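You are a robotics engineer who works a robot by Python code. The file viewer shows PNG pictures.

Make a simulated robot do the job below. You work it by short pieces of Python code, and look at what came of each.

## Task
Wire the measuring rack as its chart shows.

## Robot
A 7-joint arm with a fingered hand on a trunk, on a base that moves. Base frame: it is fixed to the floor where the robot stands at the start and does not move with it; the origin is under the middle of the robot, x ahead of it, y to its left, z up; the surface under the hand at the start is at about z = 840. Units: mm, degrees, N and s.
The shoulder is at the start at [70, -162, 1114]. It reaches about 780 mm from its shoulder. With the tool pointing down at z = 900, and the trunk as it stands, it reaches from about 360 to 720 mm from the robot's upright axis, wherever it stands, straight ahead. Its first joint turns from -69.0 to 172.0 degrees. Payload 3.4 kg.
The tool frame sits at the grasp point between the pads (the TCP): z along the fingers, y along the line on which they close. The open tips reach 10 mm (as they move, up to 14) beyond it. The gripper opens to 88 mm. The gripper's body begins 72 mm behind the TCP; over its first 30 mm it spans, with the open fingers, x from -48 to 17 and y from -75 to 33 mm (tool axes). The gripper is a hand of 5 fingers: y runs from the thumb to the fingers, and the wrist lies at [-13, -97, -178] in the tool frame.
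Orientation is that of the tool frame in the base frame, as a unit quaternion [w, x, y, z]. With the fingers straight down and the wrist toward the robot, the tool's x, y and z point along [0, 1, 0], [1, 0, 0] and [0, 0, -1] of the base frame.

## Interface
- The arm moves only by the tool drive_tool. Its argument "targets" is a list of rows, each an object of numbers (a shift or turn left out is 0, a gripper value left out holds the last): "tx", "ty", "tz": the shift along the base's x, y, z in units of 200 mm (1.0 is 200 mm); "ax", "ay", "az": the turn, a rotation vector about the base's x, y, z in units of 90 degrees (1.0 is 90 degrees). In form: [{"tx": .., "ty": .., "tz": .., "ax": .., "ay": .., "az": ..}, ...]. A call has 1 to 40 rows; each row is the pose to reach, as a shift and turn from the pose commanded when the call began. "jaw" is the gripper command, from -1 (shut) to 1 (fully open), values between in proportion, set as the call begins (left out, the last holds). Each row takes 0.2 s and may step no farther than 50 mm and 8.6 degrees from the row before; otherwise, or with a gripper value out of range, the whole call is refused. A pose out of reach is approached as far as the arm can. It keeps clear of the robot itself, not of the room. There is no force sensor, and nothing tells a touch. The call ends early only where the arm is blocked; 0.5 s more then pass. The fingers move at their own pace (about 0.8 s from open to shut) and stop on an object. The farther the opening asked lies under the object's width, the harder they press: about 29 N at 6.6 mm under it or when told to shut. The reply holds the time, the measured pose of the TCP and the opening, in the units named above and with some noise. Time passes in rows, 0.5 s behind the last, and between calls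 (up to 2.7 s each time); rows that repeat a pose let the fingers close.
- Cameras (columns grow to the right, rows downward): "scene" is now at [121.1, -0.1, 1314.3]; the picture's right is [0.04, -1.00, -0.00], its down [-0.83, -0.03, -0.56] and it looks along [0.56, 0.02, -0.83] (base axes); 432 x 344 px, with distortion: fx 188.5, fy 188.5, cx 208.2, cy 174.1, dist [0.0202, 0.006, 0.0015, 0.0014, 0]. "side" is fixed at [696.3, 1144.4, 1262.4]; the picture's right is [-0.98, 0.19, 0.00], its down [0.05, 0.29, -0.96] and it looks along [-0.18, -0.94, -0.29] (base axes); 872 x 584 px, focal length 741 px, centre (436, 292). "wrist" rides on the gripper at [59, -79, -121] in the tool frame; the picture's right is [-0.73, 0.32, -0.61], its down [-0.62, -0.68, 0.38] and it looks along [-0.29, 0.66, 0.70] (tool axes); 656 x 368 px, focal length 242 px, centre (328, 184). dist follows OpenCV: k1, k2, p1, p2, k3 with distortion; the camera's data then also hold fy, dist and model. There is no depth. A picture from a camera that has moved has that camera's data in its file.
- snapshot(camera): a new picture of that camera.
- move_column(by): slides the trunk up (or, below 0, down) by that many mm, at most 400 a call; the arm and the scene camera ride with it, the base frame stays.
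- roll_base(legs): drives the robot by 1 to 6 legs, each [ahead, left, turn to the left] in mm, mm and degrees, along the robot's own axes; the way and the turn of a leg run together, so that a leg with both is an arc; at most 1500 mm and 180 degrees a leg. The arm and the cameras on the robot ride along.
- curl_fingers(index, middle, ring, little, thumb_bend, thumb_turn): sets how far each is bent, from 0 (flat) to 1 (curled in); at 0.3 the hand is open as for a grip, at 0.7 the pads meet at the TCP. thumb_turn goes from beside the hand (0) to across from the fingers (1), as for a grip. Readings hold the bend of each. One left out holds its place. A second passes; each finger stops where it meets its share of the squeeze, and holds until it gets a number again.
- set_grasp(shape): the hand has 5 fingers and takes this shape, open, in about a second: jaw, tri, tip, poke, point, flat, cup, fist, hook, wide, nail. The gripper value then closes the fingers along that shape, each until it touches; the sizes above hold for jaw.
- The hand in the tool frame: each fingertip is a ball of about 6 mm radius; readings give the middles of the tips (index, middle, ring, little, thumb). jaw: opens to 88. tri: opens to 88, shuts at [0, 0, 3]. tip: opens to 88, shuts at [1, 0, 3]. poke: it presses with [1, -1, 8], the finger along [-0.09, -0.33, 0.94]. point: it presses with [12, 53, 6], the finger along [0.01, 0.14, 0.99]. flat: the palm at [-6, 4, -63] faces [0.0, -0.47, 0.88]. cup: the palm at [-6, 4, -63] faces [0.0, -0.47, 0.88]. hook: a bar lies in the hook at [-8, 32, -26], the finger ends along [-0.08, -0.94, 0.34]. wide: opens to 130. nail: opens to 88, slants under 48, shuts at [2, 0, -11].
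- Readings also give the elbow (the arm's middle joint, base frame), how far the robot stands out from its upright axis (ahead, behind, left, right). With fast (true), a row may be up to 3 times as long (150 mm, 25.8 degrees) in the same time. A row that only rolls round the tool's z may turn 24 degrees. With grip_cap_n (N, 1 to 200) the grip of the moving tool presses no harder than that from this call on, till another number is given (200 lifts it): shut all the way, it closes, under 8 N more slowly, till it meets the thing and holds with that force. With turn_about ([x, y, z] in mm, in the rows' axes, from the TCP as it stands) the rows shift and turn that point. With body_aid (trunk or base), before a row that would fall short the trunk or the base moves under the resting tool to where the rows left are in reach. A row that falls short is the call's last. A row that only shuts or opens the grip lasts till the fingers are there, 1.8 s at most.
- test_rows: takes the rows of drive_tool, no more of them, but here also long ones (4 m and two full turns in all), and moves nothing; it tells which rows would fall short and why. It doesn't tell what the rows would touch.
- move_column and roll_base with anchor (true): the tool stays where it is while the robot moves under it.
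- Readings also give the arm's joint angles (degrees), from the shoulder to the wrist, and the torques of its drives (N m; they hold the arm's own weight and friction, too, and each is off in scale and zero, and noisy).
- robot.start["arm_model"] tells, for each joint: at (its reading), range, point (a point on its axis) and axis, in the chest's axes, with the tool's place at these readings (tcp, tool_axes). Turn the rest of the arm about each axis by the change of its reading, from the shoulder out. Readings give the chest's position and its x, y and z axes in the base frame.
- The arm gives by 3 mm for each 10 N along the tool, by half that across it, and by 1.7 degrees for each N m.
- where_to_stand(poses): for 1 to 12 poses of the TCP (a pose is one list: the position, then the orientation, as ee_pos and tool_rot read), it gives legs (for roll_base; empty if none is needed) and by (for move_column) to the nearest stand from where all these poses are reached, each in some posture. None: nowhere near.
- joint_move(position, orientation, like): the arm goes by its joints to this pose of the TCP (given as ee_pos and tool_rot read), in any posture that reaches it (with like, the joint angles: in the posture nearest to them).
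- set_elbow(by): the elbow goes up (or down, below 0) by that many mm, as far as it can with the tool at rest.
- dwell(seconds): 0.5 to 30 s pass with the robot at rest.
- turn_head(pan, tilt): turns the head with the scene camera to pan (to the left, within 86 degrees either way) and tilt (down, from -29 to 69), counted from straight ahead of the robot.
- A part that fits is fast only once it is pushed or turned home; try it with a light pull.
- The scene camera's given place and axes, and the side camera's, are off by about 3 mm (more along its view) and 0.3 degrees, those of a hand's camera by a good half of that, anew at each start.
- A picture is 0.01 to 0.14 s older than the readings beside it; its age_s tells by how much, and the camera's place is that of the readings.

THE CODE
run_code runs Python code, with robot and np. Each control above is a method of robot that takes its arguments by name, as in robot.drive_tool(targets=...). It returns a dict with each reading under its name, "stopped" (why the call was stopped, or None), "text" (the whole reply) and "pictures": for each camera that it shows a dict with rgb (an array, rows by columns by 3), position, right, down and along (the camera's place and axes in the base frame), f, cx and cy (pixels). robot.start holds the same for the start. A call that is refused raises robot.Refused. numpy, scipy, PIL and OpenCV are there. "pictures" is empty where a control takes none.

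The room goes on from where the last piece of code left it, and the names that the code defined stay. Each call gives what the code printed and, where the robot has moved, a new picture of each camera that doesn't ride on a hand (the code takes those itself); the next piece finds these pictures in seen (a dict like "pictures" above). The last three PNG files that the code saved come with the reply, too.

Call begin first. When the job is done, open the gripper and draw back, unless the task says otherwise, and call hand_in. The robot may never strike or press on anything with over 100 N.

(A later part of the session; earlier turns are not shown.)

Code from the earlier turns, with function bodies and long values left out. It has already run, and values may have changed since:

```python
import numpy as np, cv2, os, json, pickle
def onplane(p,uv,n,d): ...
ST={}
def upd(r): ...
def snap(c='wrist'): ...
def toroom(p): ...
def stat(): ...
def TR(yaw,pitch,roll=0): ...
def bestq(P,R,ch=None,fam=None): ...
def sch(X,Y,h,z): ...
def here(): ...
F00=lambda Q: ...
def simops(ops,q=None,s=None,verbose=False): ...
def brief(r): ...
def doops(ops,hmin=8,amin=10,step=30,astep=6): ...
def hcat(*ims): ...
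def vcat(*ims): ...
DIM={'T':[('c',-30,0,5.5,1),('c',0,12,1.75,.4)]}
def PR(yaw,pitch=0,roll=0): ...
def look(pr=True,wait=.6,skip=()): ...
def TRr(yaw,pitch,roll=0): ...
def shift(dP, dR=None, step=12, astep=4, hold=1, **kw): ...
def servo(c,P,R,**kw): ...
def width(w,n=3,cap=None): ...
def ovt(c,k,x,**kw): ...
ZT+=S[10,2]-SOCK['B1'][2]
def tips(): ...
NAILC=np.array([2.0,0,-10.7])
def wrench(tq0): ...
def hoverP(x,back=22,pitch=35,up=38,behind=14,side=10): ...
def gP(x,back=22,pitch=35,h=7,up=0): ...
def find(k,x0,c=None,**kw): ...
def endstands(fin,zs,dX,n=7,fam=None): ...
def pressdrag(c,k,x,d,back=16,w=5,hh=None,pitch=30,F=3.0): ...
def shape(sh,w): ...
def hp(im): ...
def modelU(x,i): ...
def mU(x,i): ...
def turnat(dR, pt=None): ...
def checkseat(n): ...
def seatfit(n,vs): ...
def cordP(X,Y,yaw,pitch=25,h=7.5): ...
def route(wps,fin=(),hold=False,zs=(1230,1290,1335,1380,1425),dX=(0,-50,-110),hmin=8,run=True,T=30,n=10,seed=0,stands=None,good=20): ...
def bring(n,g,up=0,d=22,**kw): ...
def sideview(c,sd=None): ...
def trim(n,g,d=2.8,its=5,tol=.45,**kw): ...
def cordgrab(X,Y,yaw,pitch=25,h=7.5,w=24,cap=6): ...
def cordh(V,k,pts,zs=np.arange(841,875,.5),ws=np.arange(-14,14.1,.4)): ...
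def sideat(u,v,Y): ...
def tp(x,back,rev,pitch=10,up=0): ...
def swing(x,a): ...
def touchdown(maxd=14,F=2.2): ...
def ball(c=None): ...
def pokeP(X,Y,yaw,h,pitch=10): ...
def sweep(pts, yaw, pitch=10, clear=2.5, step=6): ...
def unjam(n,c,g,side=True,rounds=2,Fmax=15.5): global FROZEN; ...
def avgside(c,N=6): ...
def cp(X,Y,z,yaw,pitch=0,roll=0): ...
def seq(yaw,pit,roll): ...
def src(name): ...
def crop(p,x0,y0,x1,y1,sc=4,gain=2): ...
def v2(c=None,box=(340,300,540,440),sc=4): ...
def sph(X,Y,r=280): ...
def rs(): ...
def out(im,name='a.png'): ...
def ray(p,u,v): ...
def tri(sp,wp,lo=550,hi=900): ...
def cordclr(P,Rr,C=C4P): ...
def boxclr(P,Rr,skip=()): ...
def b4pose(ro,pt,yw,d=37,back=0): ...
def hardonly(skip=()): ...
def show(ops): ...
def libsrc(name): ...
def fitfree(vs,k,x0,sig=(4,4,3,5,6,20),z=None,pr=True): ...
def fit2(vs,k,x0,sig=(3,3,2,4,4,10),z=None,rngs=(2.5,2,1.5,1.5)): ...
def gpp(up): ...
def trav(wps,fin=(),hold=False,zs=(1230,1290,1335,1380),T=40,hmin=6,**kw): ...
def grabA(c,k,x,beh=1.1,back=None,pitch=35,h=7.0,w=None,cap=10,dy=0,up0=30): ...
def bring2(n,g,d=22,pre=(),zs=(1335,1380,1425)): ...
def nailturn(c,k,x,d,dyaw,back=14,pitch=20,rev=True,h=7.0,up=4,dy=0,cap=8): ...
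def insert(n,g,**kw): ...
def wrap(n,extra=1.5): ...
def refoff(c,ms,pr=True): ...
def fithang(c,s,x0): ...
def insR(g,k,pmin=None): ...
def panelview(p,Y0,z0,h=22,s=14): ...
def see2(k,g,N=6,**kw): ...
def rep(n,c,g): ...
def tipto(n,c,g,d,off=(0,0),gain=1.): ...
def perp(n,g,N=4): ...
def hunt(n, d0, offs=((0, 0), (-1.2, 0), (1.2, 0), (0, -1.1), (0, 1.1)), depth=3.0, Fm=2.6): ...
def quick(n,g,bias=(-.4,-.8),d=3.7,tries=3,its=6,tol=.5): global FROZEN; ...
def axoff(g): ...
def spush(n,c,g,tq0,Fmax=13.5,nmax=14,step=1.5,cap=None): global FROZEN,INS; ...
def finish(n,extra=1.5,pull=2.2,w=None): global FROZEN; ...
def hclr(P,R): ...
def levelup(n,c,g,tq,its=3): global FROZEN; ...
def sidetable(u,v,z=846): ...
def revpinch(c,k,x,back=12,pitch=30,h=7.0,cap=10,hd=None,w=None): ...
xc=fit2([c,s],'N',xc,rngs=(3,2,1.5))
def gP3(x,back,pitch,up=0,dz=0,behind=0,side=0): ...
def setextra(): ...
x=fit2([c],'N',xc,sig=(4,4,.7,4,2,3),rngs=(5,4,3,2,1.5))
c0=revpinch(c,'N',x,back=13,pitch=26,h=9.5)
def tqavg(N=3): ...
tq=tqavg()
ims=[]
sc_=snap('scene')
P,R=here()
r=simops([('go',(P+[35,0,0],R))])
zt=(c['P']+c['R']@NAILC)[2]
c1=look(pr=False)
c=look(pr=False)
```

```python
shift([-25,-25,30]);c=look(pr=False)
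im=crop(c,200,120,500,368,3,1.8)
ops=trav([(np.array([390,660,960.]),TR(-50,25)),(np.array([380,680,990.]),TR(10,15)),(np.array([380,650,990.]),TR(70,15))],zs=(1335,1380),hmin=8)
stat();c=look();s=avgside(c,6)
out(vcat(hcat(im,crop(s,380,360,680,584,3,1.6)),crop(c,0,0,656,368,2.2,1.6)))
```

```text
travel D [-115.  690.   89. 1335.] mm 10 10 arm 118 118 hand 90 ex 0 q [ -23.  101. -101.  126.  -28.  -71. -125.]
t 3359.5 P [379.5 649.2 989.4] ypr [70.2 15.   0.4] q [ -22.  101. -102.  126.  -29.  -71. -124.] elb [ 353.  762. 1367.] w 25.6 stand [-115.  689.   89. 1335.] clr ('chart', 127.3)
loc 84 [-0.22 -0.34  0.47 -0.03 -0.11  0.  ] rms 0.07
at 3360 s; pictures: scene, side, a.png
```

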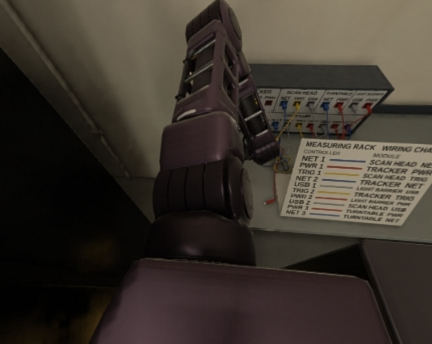

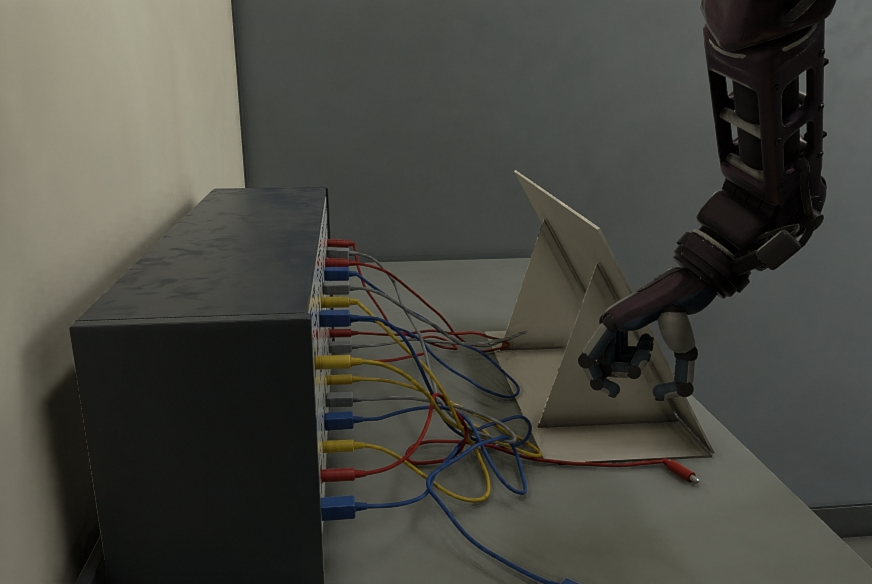

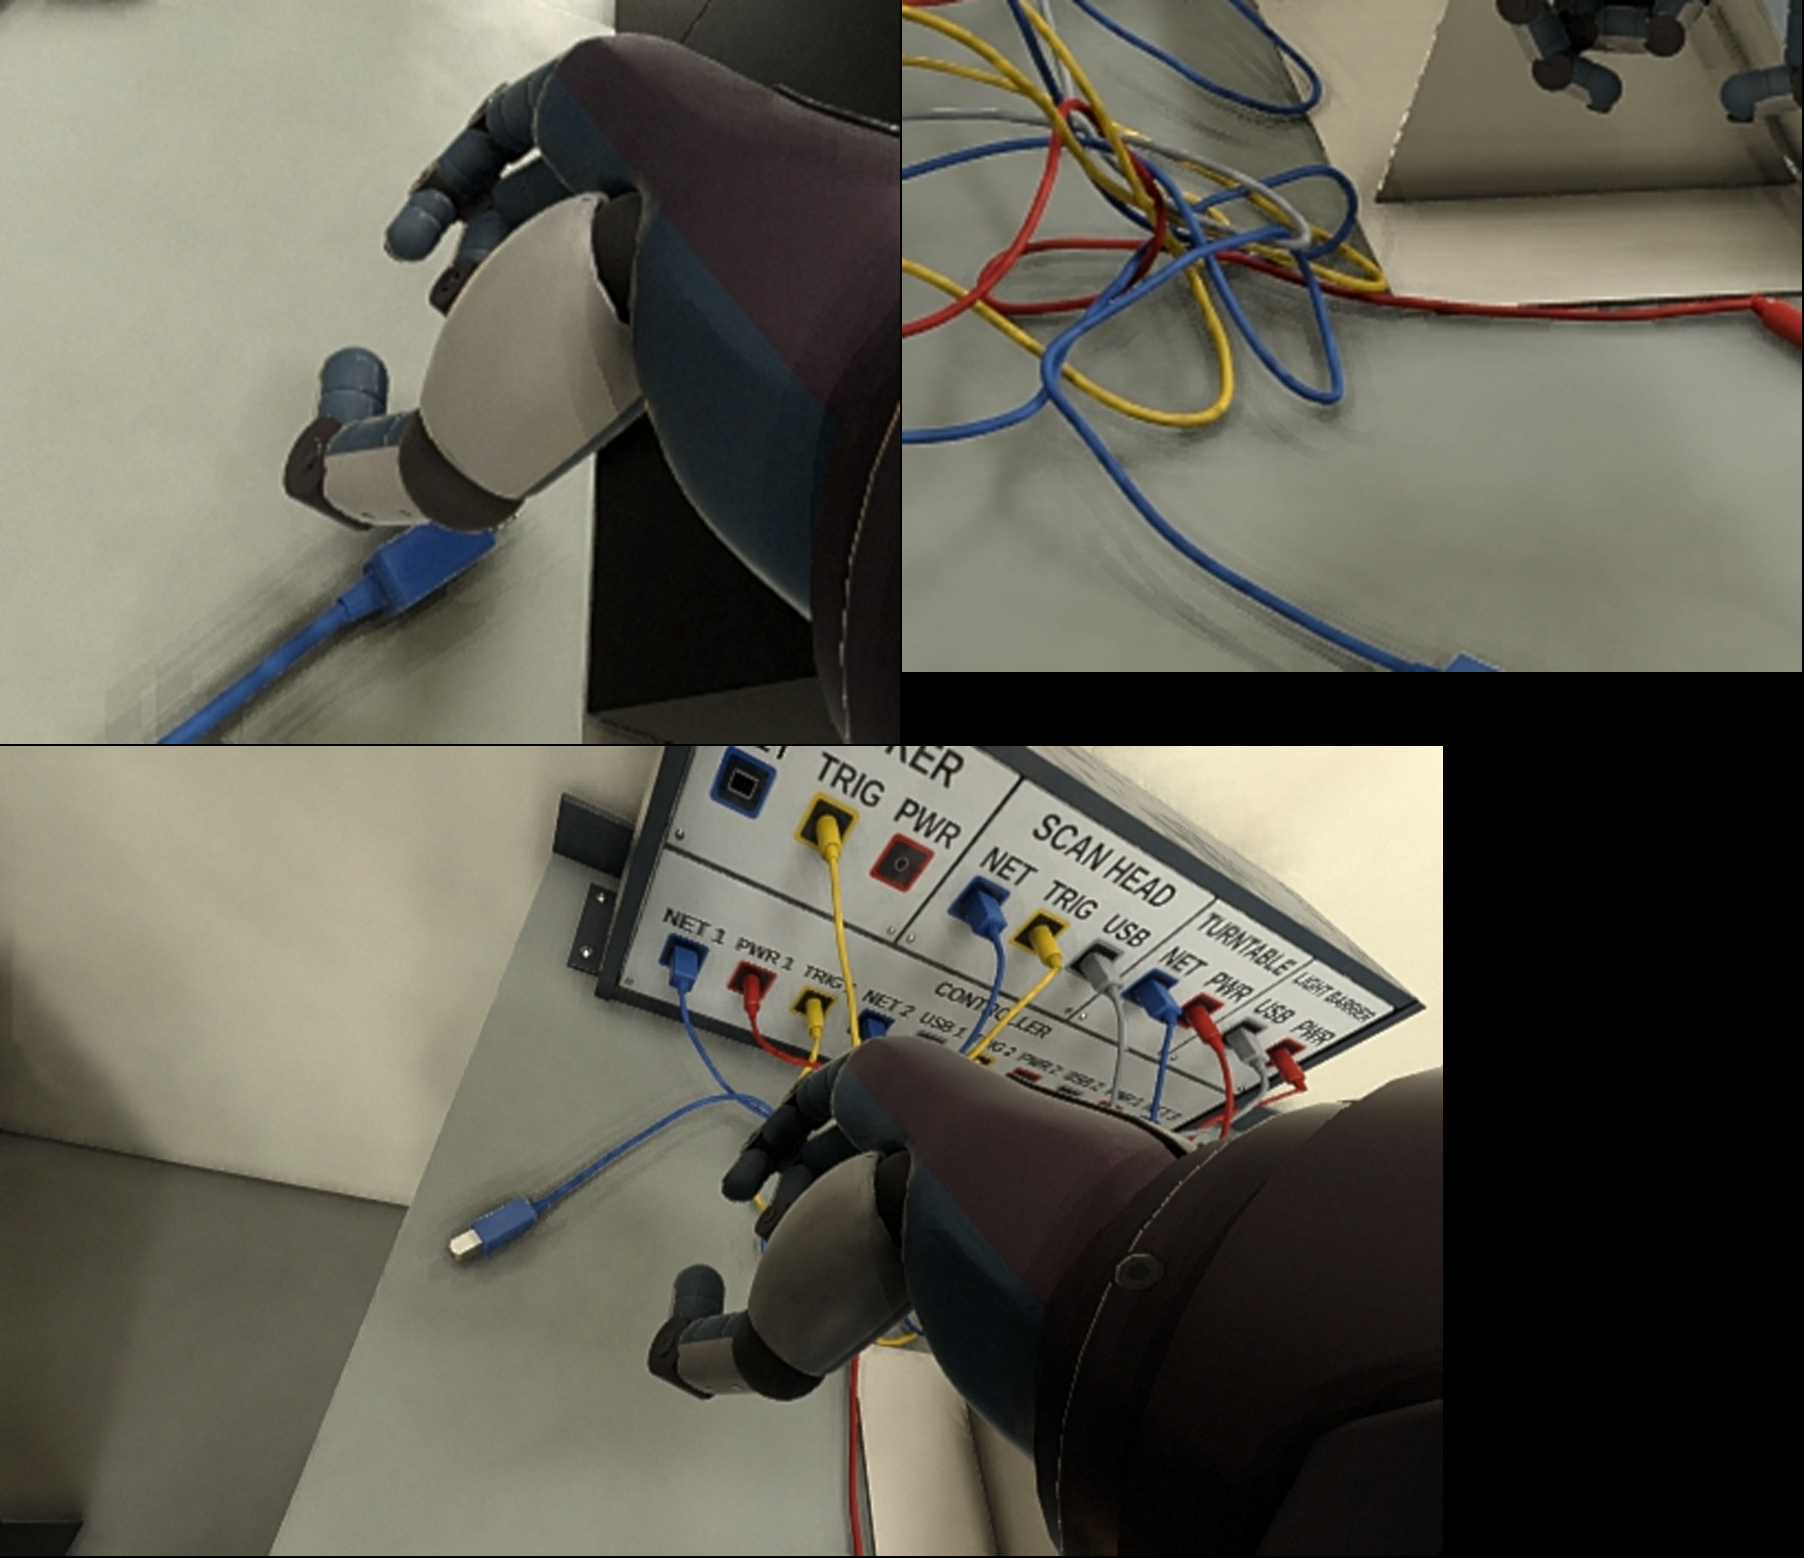

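```python
P0=toroom(np.atleast_2d(onplane(c,[(219,225)],np.array([0,0,1.]),846)))[0];print(P0)
c,xc=find('N',[P0[0],P0[1],130],c)
x0=xc[[0,1,3]]
out(ovt(c,'N',xc,h=30,s=8,gain=2))
for pt in (25,30,35):
    G=gP(x0,21,pt);E=endstands([G,gP(x0,21,pt,up=40)],(1230,1290,1335,1380,1425),(0,-50,-110),n=5)
    print(pt,hclr(*G),[(round(e[0]),)+e[1:]+(bestq(*G,sch(e[1],e[2],90,e[3]),fam=F00)[1][4:].round(0).tolist(),) for e in E])
```

```text
[428.65 715.86 846.  ]
found [428.9 718.2 845.5 135.6  -0.   -0. ] score 0.87
25 (45.1, [520.0, 517.0, 895.0]) [(31, -95, 605, 1335, [-87.0, -56.0, -124.0]), (31, -45, 605, 1380, [-82.0, -56.0, -134.0]), (30, -65, 535, 1335, [-76.0, -51.0, -135.0]), (30, -105, 640, 1380, [-96.0, -59.0, -109.0]), (30, -85, 570, 1290, [-80.0, -56.0, -131.0])]
30 (35.6, [520.0, 517.0, 895.0]) [(31, -35, 571, 1335, [-81.0, -58.0, -134.0]), (31, -45, 606, 1380, [-90.0, -58.0, -125.0]), (30, -15, 536, 1380, [-73.0, -57.0, -135.0]), (29, -35, 571, 1425, [-78.0, -59.0, -119.0]), (29, -65, 536, 1230, [-81.0, -56.0, -131.0])]
35 (26.9, [520.0, 517.0, 895.0]) [(31, -15, 536, 1335, [-81.0, -58.0, -133.0]), (30, 15, 501, 1380, [-74.0, -56.0, -136.0]), (29, -15, 536, 1230, [-81.0, -59.0, -137.0]), (29, -35, 571, 1380, [-88.0, -60.0, -121.0]), (26, -85, 571, 1335, [-91.0, -62.0, -112.0])]
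at 3360 s; pictures: a.png
```

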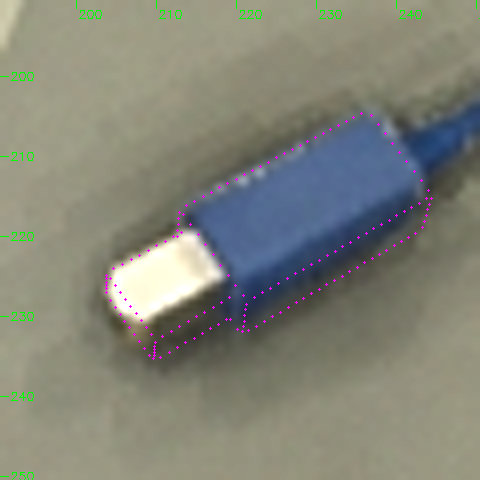

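```python
n='T1';print(DIM['N'])
Ph,Rh=hoverP(x0,21,pitch=35)
ops=trav([(np.array([430,680,950.]),TR(100,25)),(Ph+[0,0,30],Rh),(Ph,Rh)],[gP(x0,21,35)],zs=(1290,1335,1380),hmin=5)
stat();c,x=find('N',x0)
x2=fit2([c],'N',x,sig=(3,3,1,4,4,30));print(x2.round(1))
out(hcat(crop(c,0,0,656,368,1.5,1.6),ovt(c,'N',x,h=45,s=6,gain=2)))
```

```text
[('b', -29.3, 0, 8.3, 6.1, 1), ('b', 0, 11.7, 5.9, 3.9, 1)]
travel B [ -35.  501.   89. 1290.] mm 10 31 arm 29 46 hand 22 ex 164 q [ -17.   85.  -72.   87.  -84.  -48. -133.]
t 3370.1 P [457.7 704.9 871.7] ypr [135.4  35.3  -0. ] q [ -20.   92.  -74.   90.  -84.  -52. -128.] elb [ 428.  571. 1274.] w 25.6 stand [ -36.  501.   90. 1291.] clr ('chart', 59.6)
found [427.4 720.4 845.5 136.6   0.   -0. ] score 0.92
fit n [89] med 0.14
[427.8 716.7 853.6 134.5   0.1 -21.2]
at 3371 s; pictures: scene, side, a.png
```

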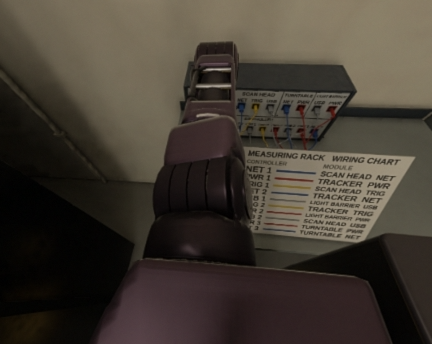

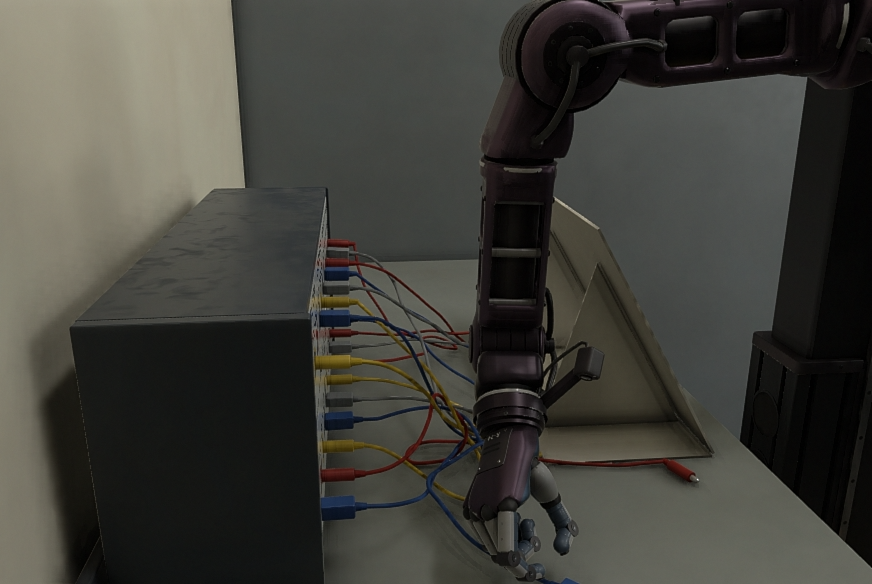

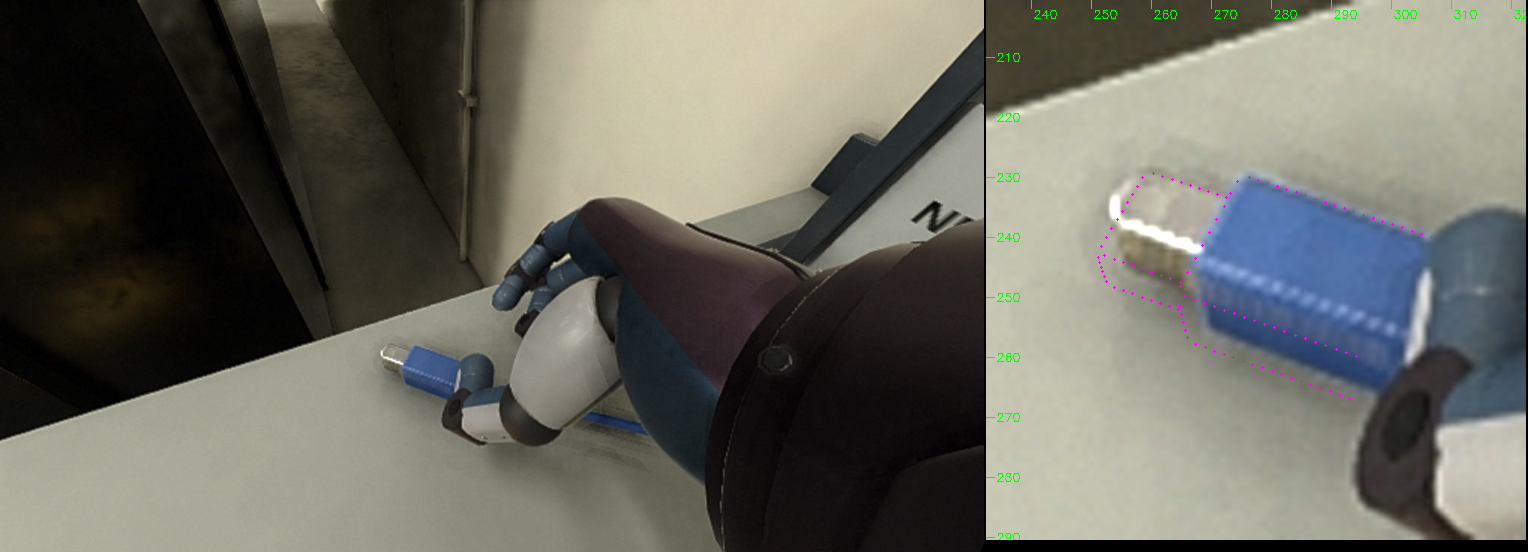

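```python
x9=fit2([c],'N',np.r_[x[:2],ZT+8.3,x[3],0,90],sig=(3,3,.5,4,3,6),rngs=(5,4,3,2,1.5));print(x9.round(1))
out(ovt(c,'N',x9,h=45,s=7,gain=2))
import types
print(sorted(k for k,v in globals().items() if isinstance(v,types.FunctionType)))
```

```text
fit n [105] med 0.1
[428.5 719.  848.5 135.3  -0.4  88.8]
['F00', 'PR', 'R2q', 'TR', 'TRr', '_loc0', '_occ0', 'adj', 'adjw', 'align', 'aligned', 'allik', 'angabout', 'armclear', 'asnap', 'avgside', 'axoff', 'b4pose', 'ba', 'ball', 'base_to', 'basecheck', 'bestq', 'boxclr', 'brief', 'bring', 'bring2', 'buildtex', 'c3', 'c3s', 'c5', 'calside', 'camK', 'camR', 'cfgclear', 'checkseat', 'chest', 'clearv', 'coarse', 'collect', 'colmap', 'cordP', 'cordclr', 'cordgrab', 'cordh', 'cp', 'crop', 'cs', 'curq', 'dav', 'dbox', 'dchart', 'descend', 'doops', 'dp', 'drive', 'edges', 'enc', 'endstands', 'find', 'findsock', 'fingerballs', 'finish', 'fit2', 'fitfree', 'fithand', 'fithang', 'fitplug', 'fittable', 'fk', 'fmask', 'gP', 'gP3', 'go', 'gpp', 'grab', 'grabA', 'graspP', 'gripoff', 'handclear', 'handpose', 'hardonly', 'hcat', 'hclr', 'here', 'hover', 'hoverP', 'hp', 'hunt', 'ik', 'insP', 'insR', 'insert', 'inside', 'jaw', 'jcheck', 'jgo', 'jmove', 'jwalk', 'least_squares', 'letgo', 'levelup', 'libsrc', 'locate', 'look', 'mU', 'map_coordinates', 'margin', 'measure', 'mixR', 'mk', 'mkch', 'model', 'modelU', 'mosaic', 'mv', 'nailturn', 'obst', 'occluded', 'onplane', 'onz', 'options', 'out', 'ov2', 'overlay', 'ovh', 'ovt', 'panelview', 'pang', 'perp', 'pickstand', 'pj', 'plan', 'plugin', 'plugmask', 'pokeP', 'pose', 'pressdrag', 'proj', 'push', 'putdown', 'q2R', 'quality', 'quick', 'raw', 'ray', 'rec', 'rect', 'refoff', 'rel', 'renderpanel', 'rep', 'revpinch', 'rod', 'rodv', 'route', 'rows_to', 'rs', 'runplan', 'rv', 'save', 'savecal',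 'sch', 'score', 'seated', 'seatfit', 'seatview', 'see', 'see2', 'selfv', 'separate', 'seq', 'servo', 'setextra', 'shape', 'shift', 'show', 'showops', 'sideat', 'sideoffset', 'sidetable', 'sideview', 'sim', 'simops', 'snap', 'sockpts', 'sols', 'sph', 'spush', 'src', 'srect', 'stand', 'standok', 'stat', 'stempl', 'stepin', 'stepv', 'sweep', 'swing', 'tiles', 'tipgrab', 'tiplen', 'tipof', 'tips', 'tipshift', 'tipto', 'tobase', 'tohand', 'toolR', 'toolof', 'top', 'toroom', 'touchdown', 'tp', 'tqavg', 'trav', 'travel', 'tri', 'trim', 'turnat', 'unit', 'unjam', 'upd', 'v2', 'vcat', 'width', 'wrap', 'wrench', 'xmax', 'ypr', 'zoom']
at 3371 s; pictures: a.png
```

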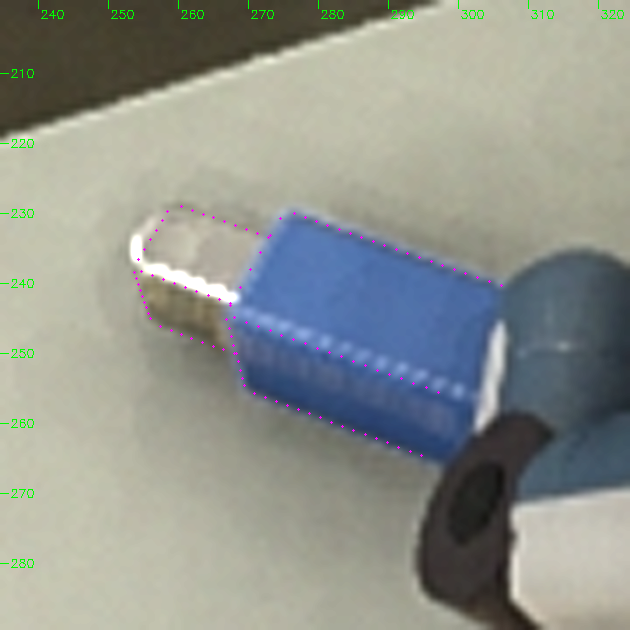

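```python
x=x9.copy();x[2]=ZT+8.3
im=pressdrag(c,'N',x,PR(x[3])[:2,1]*17,back=14,w=5,hh=16.6+7.2,pitch=30,F=1.5)
width(26,4,cap=200);P,R=hoverP(x[[0,1,3]]+np.r_[PR(x[3])[:2,1]*12,0],21,pitch=35,behind=22);doops([('go',(P,R))],hmin=3)
c=look(pr=False);stat()
out(vcat(im,crop(c,180,150,400,320,4,1.8)))
```

```text
press 0 [ 0.1  1.9 -3.1] [ 0.7  0.7 -0. ]
[-0.5  0.5 -0.7]
t 3382.7 P [454.5 692.6 876.7] ypr [135.5  34.9   0.2] q [ -21.   93.  -75.   92.  -83.  -55. -129.] elb [ 434.  573. 1278.] w 27.4 stand [ -36.  501.   90. 1291.] clr ('chart', 54.1)
at 3383 s; pictures: scene, side, a.png
```

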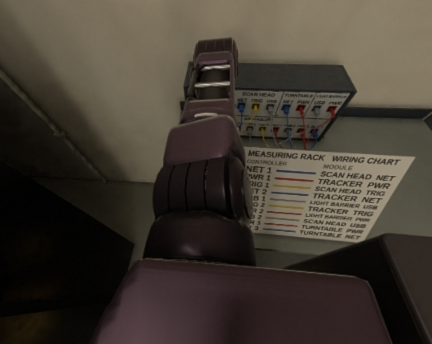

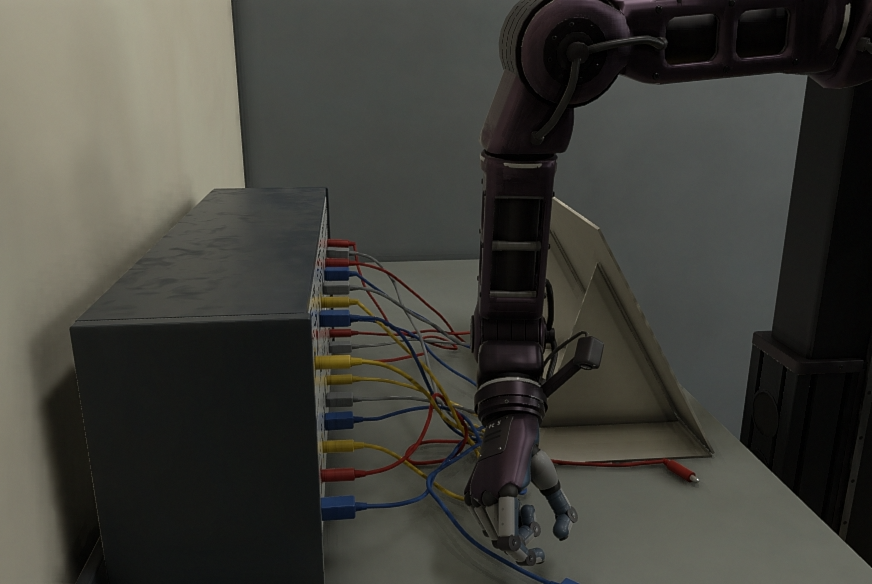

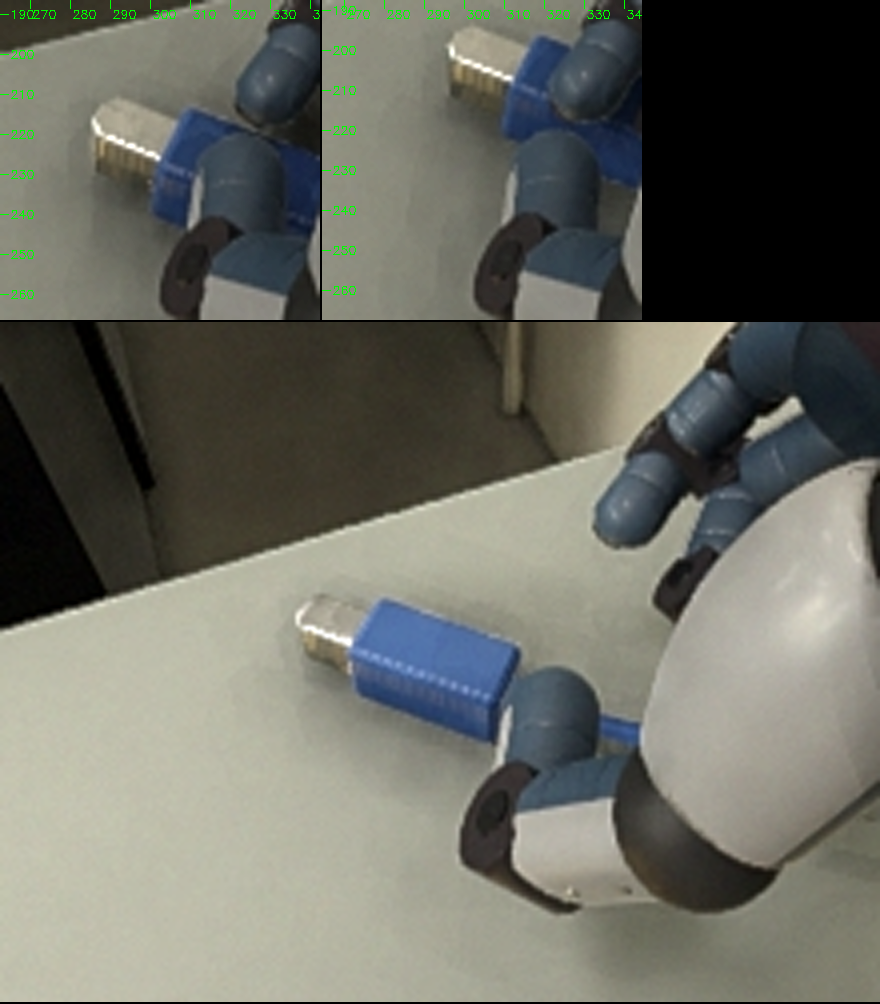

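```python
x=fit2([c],'N',x,sig=(3,3,.3,4,2,3),rngs=(5,4,3,2,1.5));print(x.round(1))
def rollover(c,x,side=+1,back=14,pitch=25,drag=19,F=3.0,u0=2.):
    # side +1: to the plug's left with the index tip; -1: to its right with the thumb tip
    width(34,4,cap=200);f=0 if side>0 else 4;tip=np.array(ST['fingertips'][f]);L=PR(x[3])[:,1]*side
    def gp(up):
        R=TRr(x[3],pitch);g=x[:3]-PR(x[3])[:,0]*back+L*u0;g[2]=ZT+16.6+6+up;return g-R@tip,R
    servo(c,*gp(12));c=look(pr=False,wait=.5);servo(c,*gp(5),step=4);shift([0,0,-1.5]);tq=np.array(ST['joint torques']);H=[]
    for i in range(8):
        shift([0,0,-1]);w=wrench(tq);H.append(round(w[2],1))
        if w[2]<-F and i>0: break
    c1=look(pr=False,wait=.5);print('press',H,(c1['P']-gp(0)[0]).round(1))
    shift(L*drag*.5,step=3);c2=look(pr=False,wait=.5);print(wrench(tq).round(1))
    shift(L*drag*.5+[0,0,-1],step=3);c3=look(pr=False,wait=.5);print(wrench(tq).round(1));shift(L*4+[0,0,25],step=6)
    return hcat(*[crop(a,265,160,375,270,4,1.8) for a in (c1,c2,c3)])
im=rollover(c,x,+1)
width(26,4,cap=200);P,R=hoverP(x[[0,1,3]]+np.r_[PR(x[3])[:2,1]*12,0],21,pitch=35,behind=22);doops([('go',(P,R))],hmin=3)
c=look(pr=False);stat()
out(vcat(im,crop(c,180,150,400,320,4,1.8)))
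```

```text
fit n [135] med 0.11
[428.  719.4 847.6 135.4  -0.2  88.1]
press [np.float64(-0.1), np.float64(2.2), np.float64(2.2), np.float64(0.4), np.float64(-2.0), np.float64(-2.7), np.float64(-4.9)] [ 0.5 -0.6  0.6]
[-0.9 -1.4 -0.1]
[-0.7 -1.9  2.8]
t 3400.4 P [453.1 691.4 874.5] ypr [135.2  35.    0.1] q [ -21.   92.  -75.   92.  -83.  -55. -130.] elb [ 435.  571. 1274.] w 25.3 stand [ -36.  503.   90. 1292.] clr ('chart', 52.7)
at 3400 s; pictures: scene, side, a.png
```

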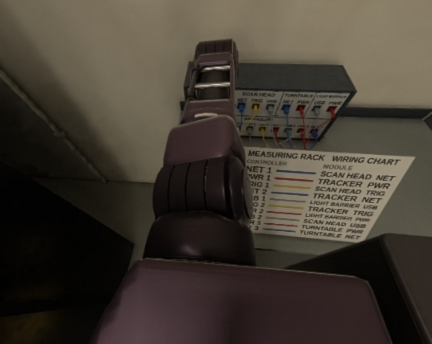

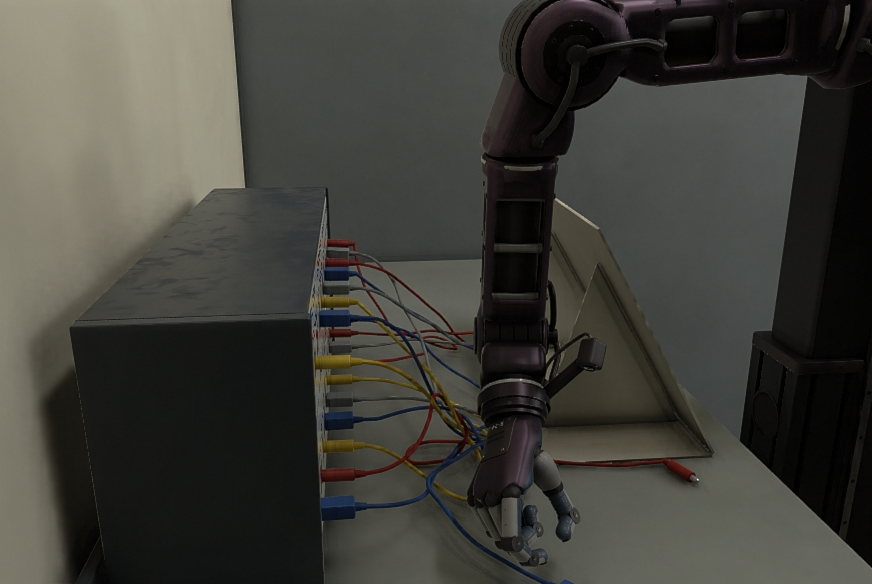

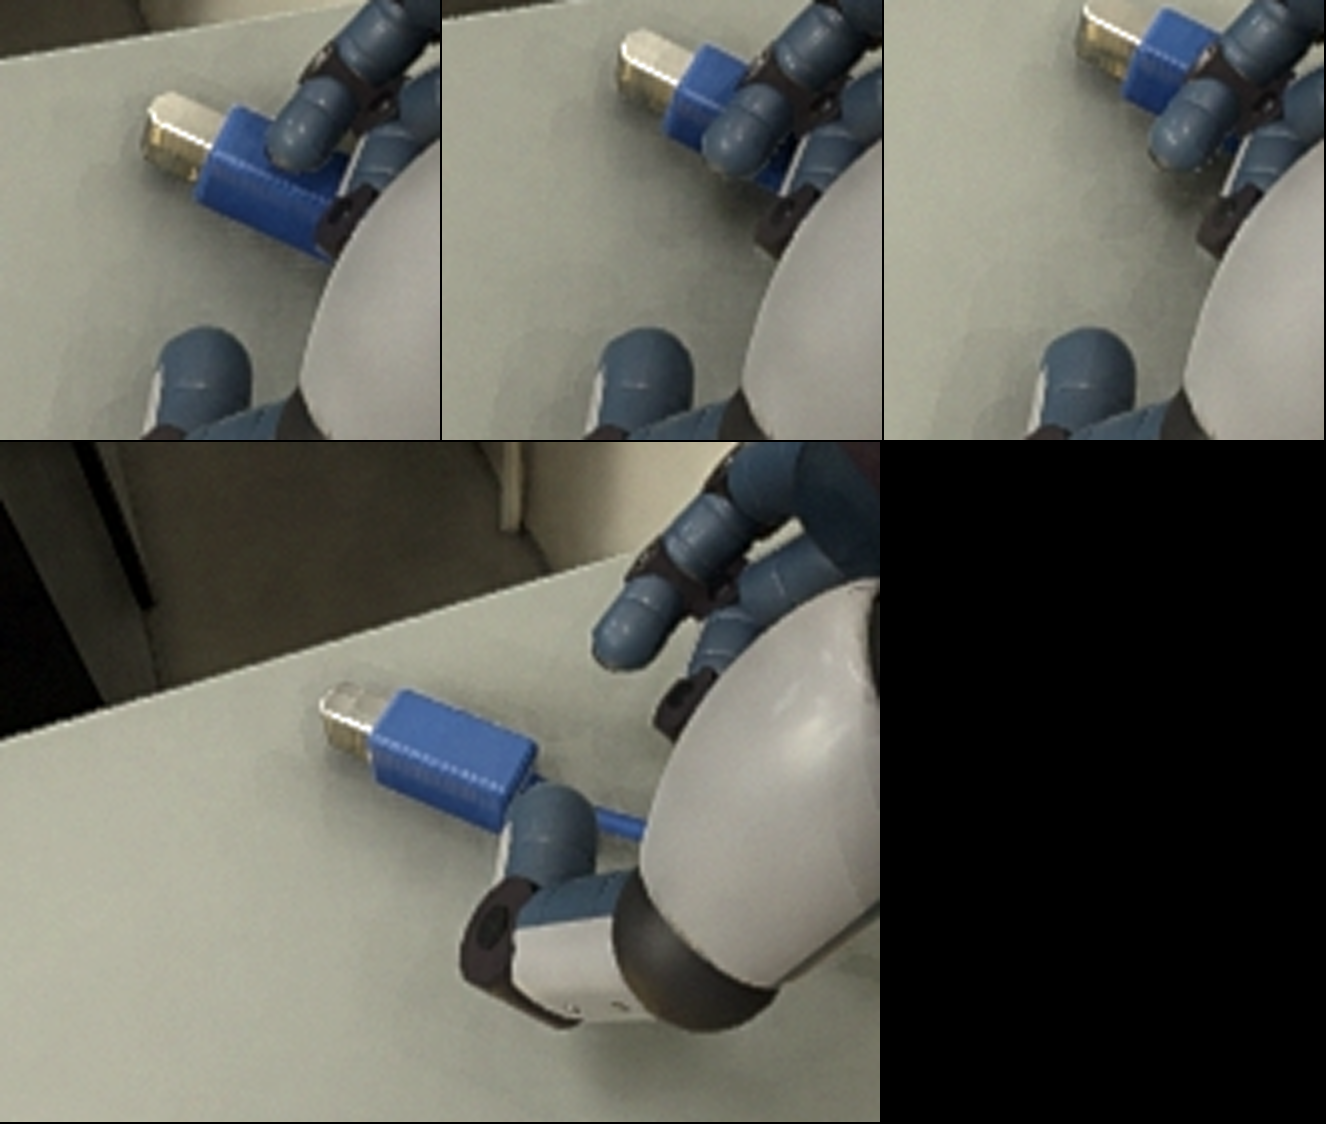

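```python
x=fit2([c],'N',x,sig=(3,3,.3,4,2,3),rngs=(5,4,3,2,1.5));print(x.round(1))
shift([0,0,8]);shape('tip',34);c=look(pr=False);print(tips())
im=rollover(c,x,+1,pitch=20,u0=1.5,drag=20)
shape('nail',26);P,R=hoverP(x[[0,1,3]]+np.r_[PR(x[3])[:2,1]*12,0],21,pitch=35,behind=22);doops([('go',(P,R))],hmin=3)
c=look(pr=False);stat()
out(vcat(im,crop(c,180,150,400,320,4,1.8)))
```

```text
fit n [127] med 0.11
[430.2 721.6 847.6 131.8  -0.1  88. ]
(32.8, [-0.5, 22.5, 2.9], [-0.3, -22.8, 3.2])
press [np.float64(-0.3), np.float64(-0.5), np.float64(-4.7)] [-1.1 -0.6  2. ]
[-0.2 -1.4  2.5]
[-0.2 -1.   1.2]
t 3420.8 P [452.9 691.6 873.6] ypr [131.6  35.   -0.3] q [ -21.   92.  -75.   94.  -78.  -56. -132.] elb [ 434.  572. 1277.] w 27.0 stand [ -36.  503.   90. 1292.] clr ('chart', 48.0)
at 3421 s; pictures: scene, side, a.png
```

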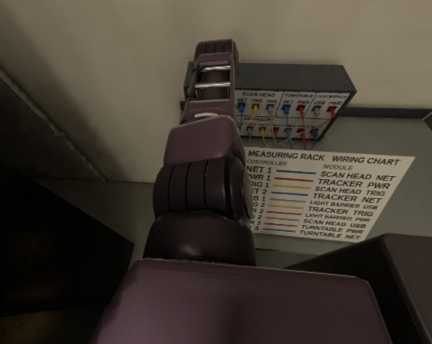

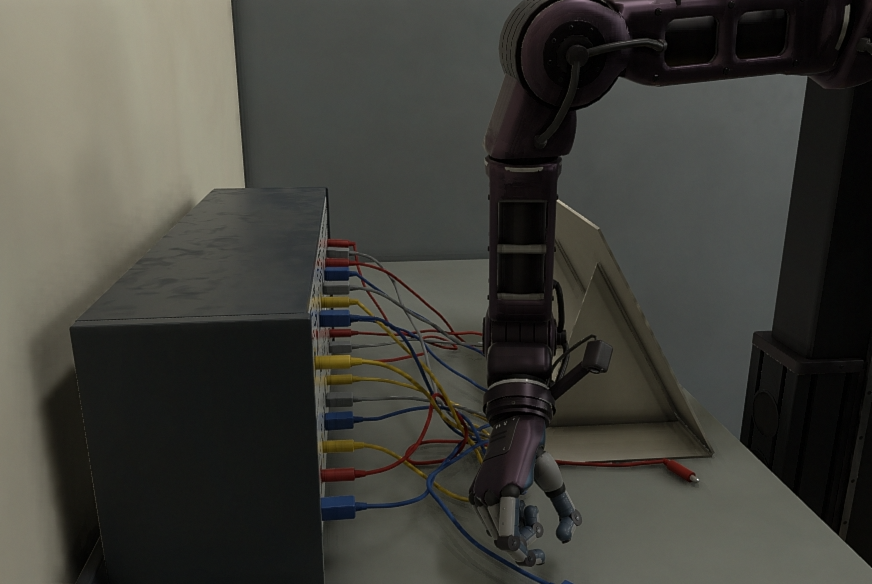

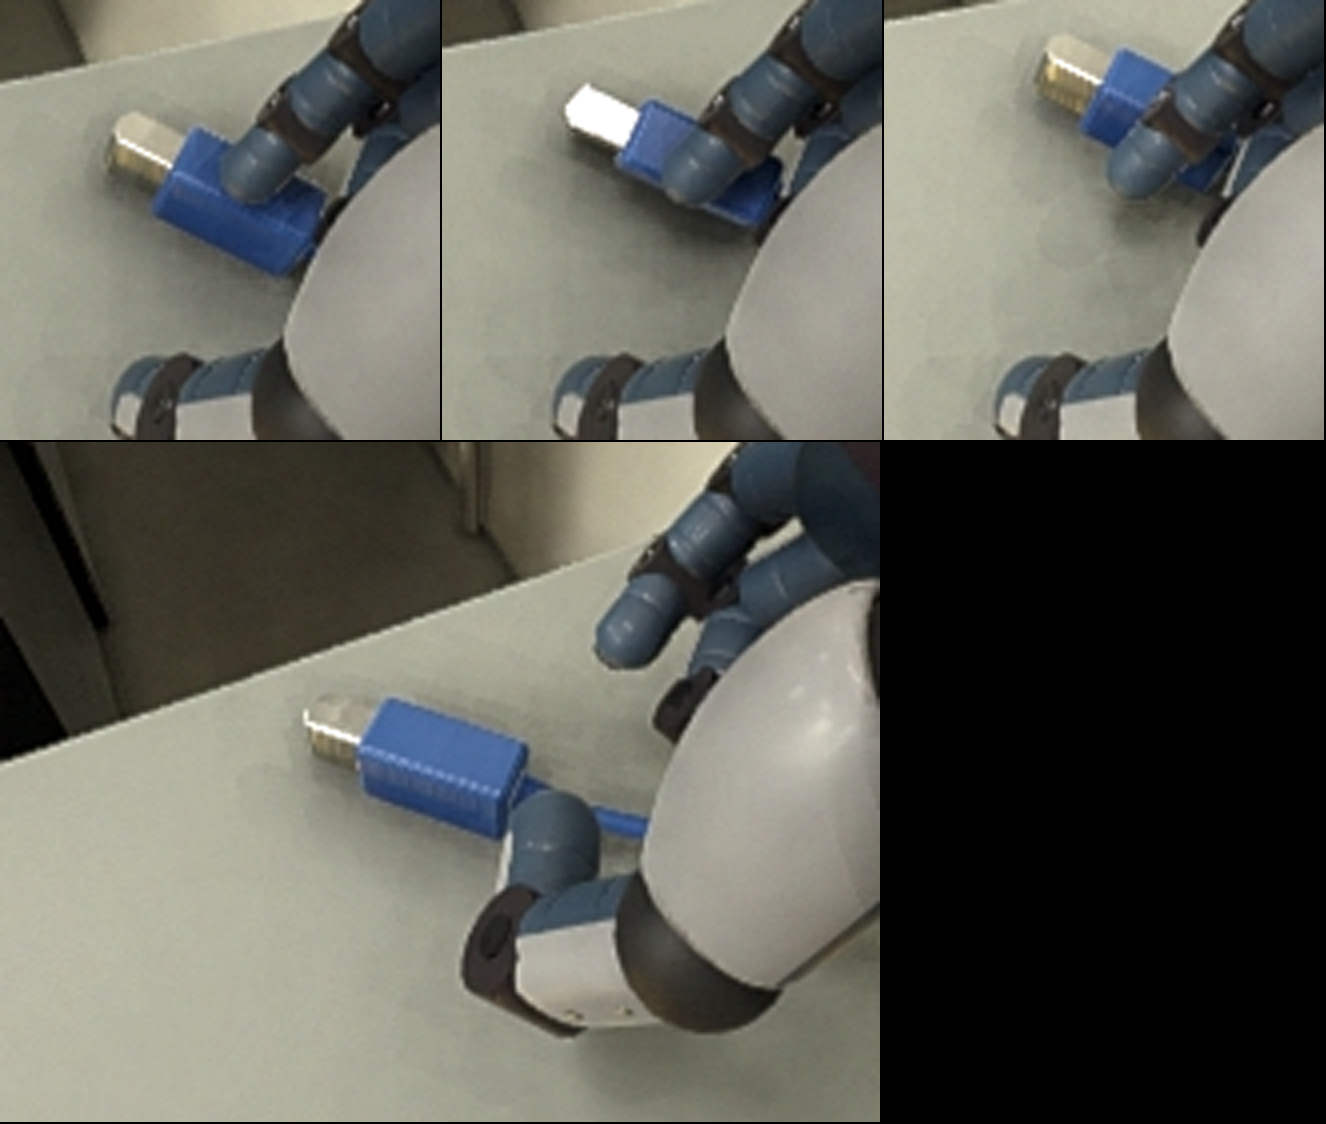

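```python
x=fit2([c],'N',x,sig=(3,3,.3,4,2,3),rngs=(5,4,3,2,1.5));print(x.round(1))
def rollover(c,x,side=+1,back=14,pitch=20,F=3.0,u0=0.,path=((5,-.3),(5,-.7),(4,-1.7),(4,-2.8),(3,-3))):
    width(34,4,cap=200);f=0 if side>0 else 4;tip=np.array(ST['fingertips'][f]);L=PR(x[3])[:,1]*side
    def gp(up):
        R=TRr(x[3],pitch);g=x[:3]-PR(x[3])[:,0]*back+L*u0;g[2]=ZT+16.6+6+up;return g-R@tip,R
    servo(c,*gp(14));c=look(pr=False,wait=.5);servo(c,*gp(7),step=4);shift([0,0,-1.5]);tq=np.array(ST['joint torques']);H=[]
    for i in range(8):
        shift([0,0,-1]);w=wrench(tq);H.append(float(round(w[2],1)))
        if w[2]<-F and i>0: break
    C=[look(pr=False,wait=.5)];print('press',H,(C[0]['P']-gp(0)[0]).round(1))
    for du,dz in path:
        shift(L*du+[0,0,dz],step=3);C.append(look(pr=False,wait=.5));w=wrench(tq);print(w.round(1),end=' ')
        if w[2]<-16: break
    shift(L*2+[0,0,28],step=6)
    I=[crop(a,265,160,375,270,3.6,1.8) for a in C]
    return vcat(hcat(*I[:3]),hcat(*I[3:])) if len(I)>3 else hcat(*I)
shift([0,0,8]);shape('tip',34);c=look(pr=False)
im=rollover(c,x,+1,u0=-1.5)
shape('nail',26);P,R=hoverP(x[[0,1,3]]+np.r_[PR(x[3])[:2,1]*12,0],21,pitch=35,behind=22);doops([('go',(P,R))],hmin=3)
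c=look(pr=False);stat()
out(hcat(im,crop(c,200,150,380,320,3.5,1.8)))
```

```text
fit n [143] med 0.15
[430.7 721.8 847.7 132.8   1.   88.1]
press [1.1, 1.5, -0.4, -0.9, -0.5, -2.4, -2.4, -5.3] [-0.1 -0.1  1.4]
[-1.8 -2.2 -6.8] [-0.4 -1.   1.9] [-0.6 -0.6  1.4] [-0.9 -1.   2.2] [-0.3 -1.1  2.1] t 3447.9 P [456.7 690.9 873.4] ypr [133.1  35.3   0.1] q [ -21.   92.  -75.   92.  -81.  -55. -130.] elb [ 434.  574. 1270.] w 25.9 stand [ -35.  502.   90. 1292.] clr ('chart', 51.7)
at 3448 s; pictures: scene, side, a.png
```

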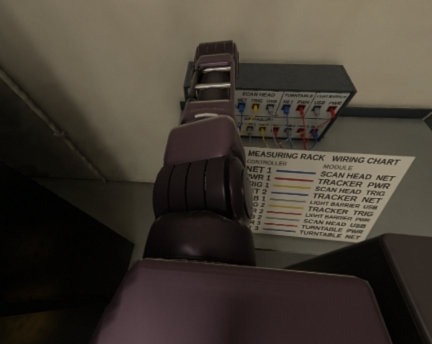

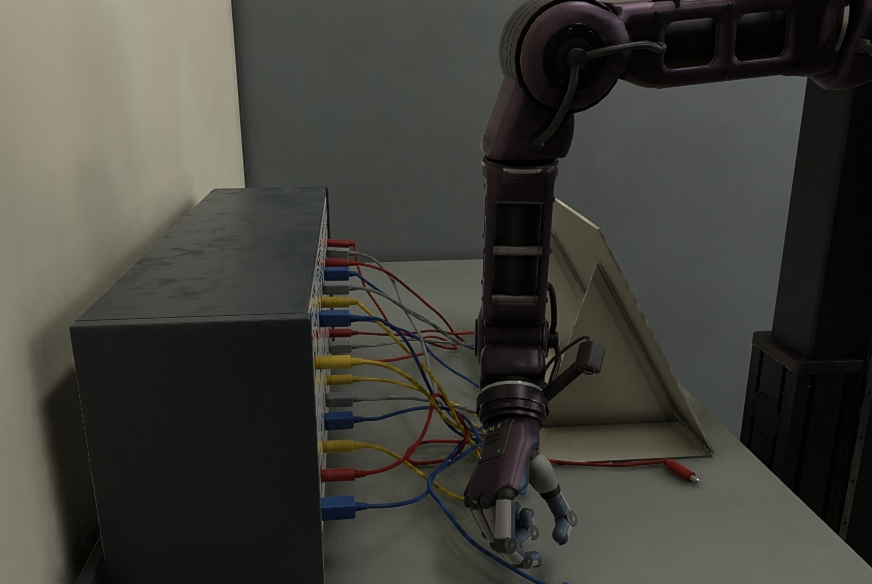

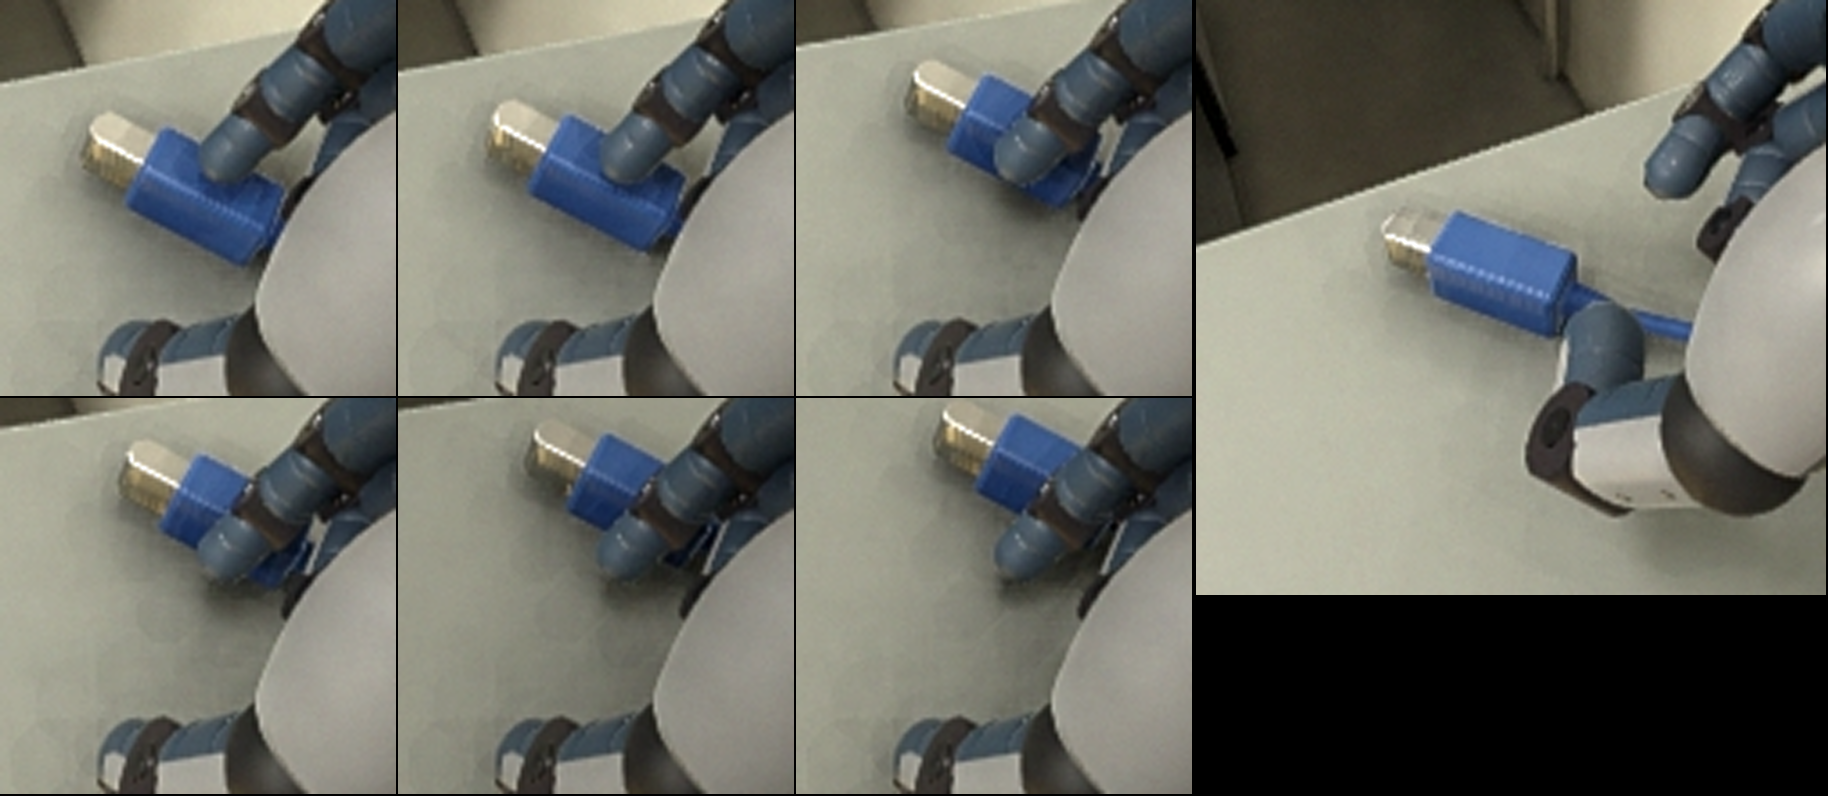

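```python
x=fit2([c],'N',x+np.r_[2,2,0,0,0,0],sig=(4,4,.3,5,2,3),rngs=(7,5,4,3,2,1.5));print(x.round(1))
i0=ovt(c,'N',x,h=40,s=6,gain=2)
shift([0,0,8]);shape('tip',34);c=look(pr=False)
im=rollover(c,x,-1,u0=1.5,F=2.5,path=((4,-.2),(4,-.4),(4,-1.2),(3,-2),(3,-2)))
shape('nail',26);P,R=hoverP(x[[0,1,3]]-np.r_[PR(x[3])[:2,1]*5,0],21,pitch=35,behind=22,side=0);doops([('go',(P,R))],hmin=3)
c=look(pr=False);stat()
out(hcat(im,vcat(i0,crop(c,200,150,380,320,3,1.8))))
```

```text
fit n [142] med 0.1
[431.6 723.  847.7 131.1  -3.   87.9]
press [0.3, 0.1, 0.6, 1.7, -2.9] [-0.3 -0.6  2.7]
[ 2.   1.8 -6.2] [-1.2 -2.  -3. ] [-0.5 -1.4  2.5] [ 0.  -0.4  1.4] [ 0.1 -0.4  1.1] t 3474.8 P [459.5 696.9 874.4] ypr [131.2  34.9   0.1] q [ -20.   92.  -75.   93.  -78.  -54. -131.] elb [ 433.  573. 1272.] w 25.3 stand [ -34.  502.   90. 1290.] clr ('chart', 54.3)
at 3475 s; pictures: scene, side, a.png
```

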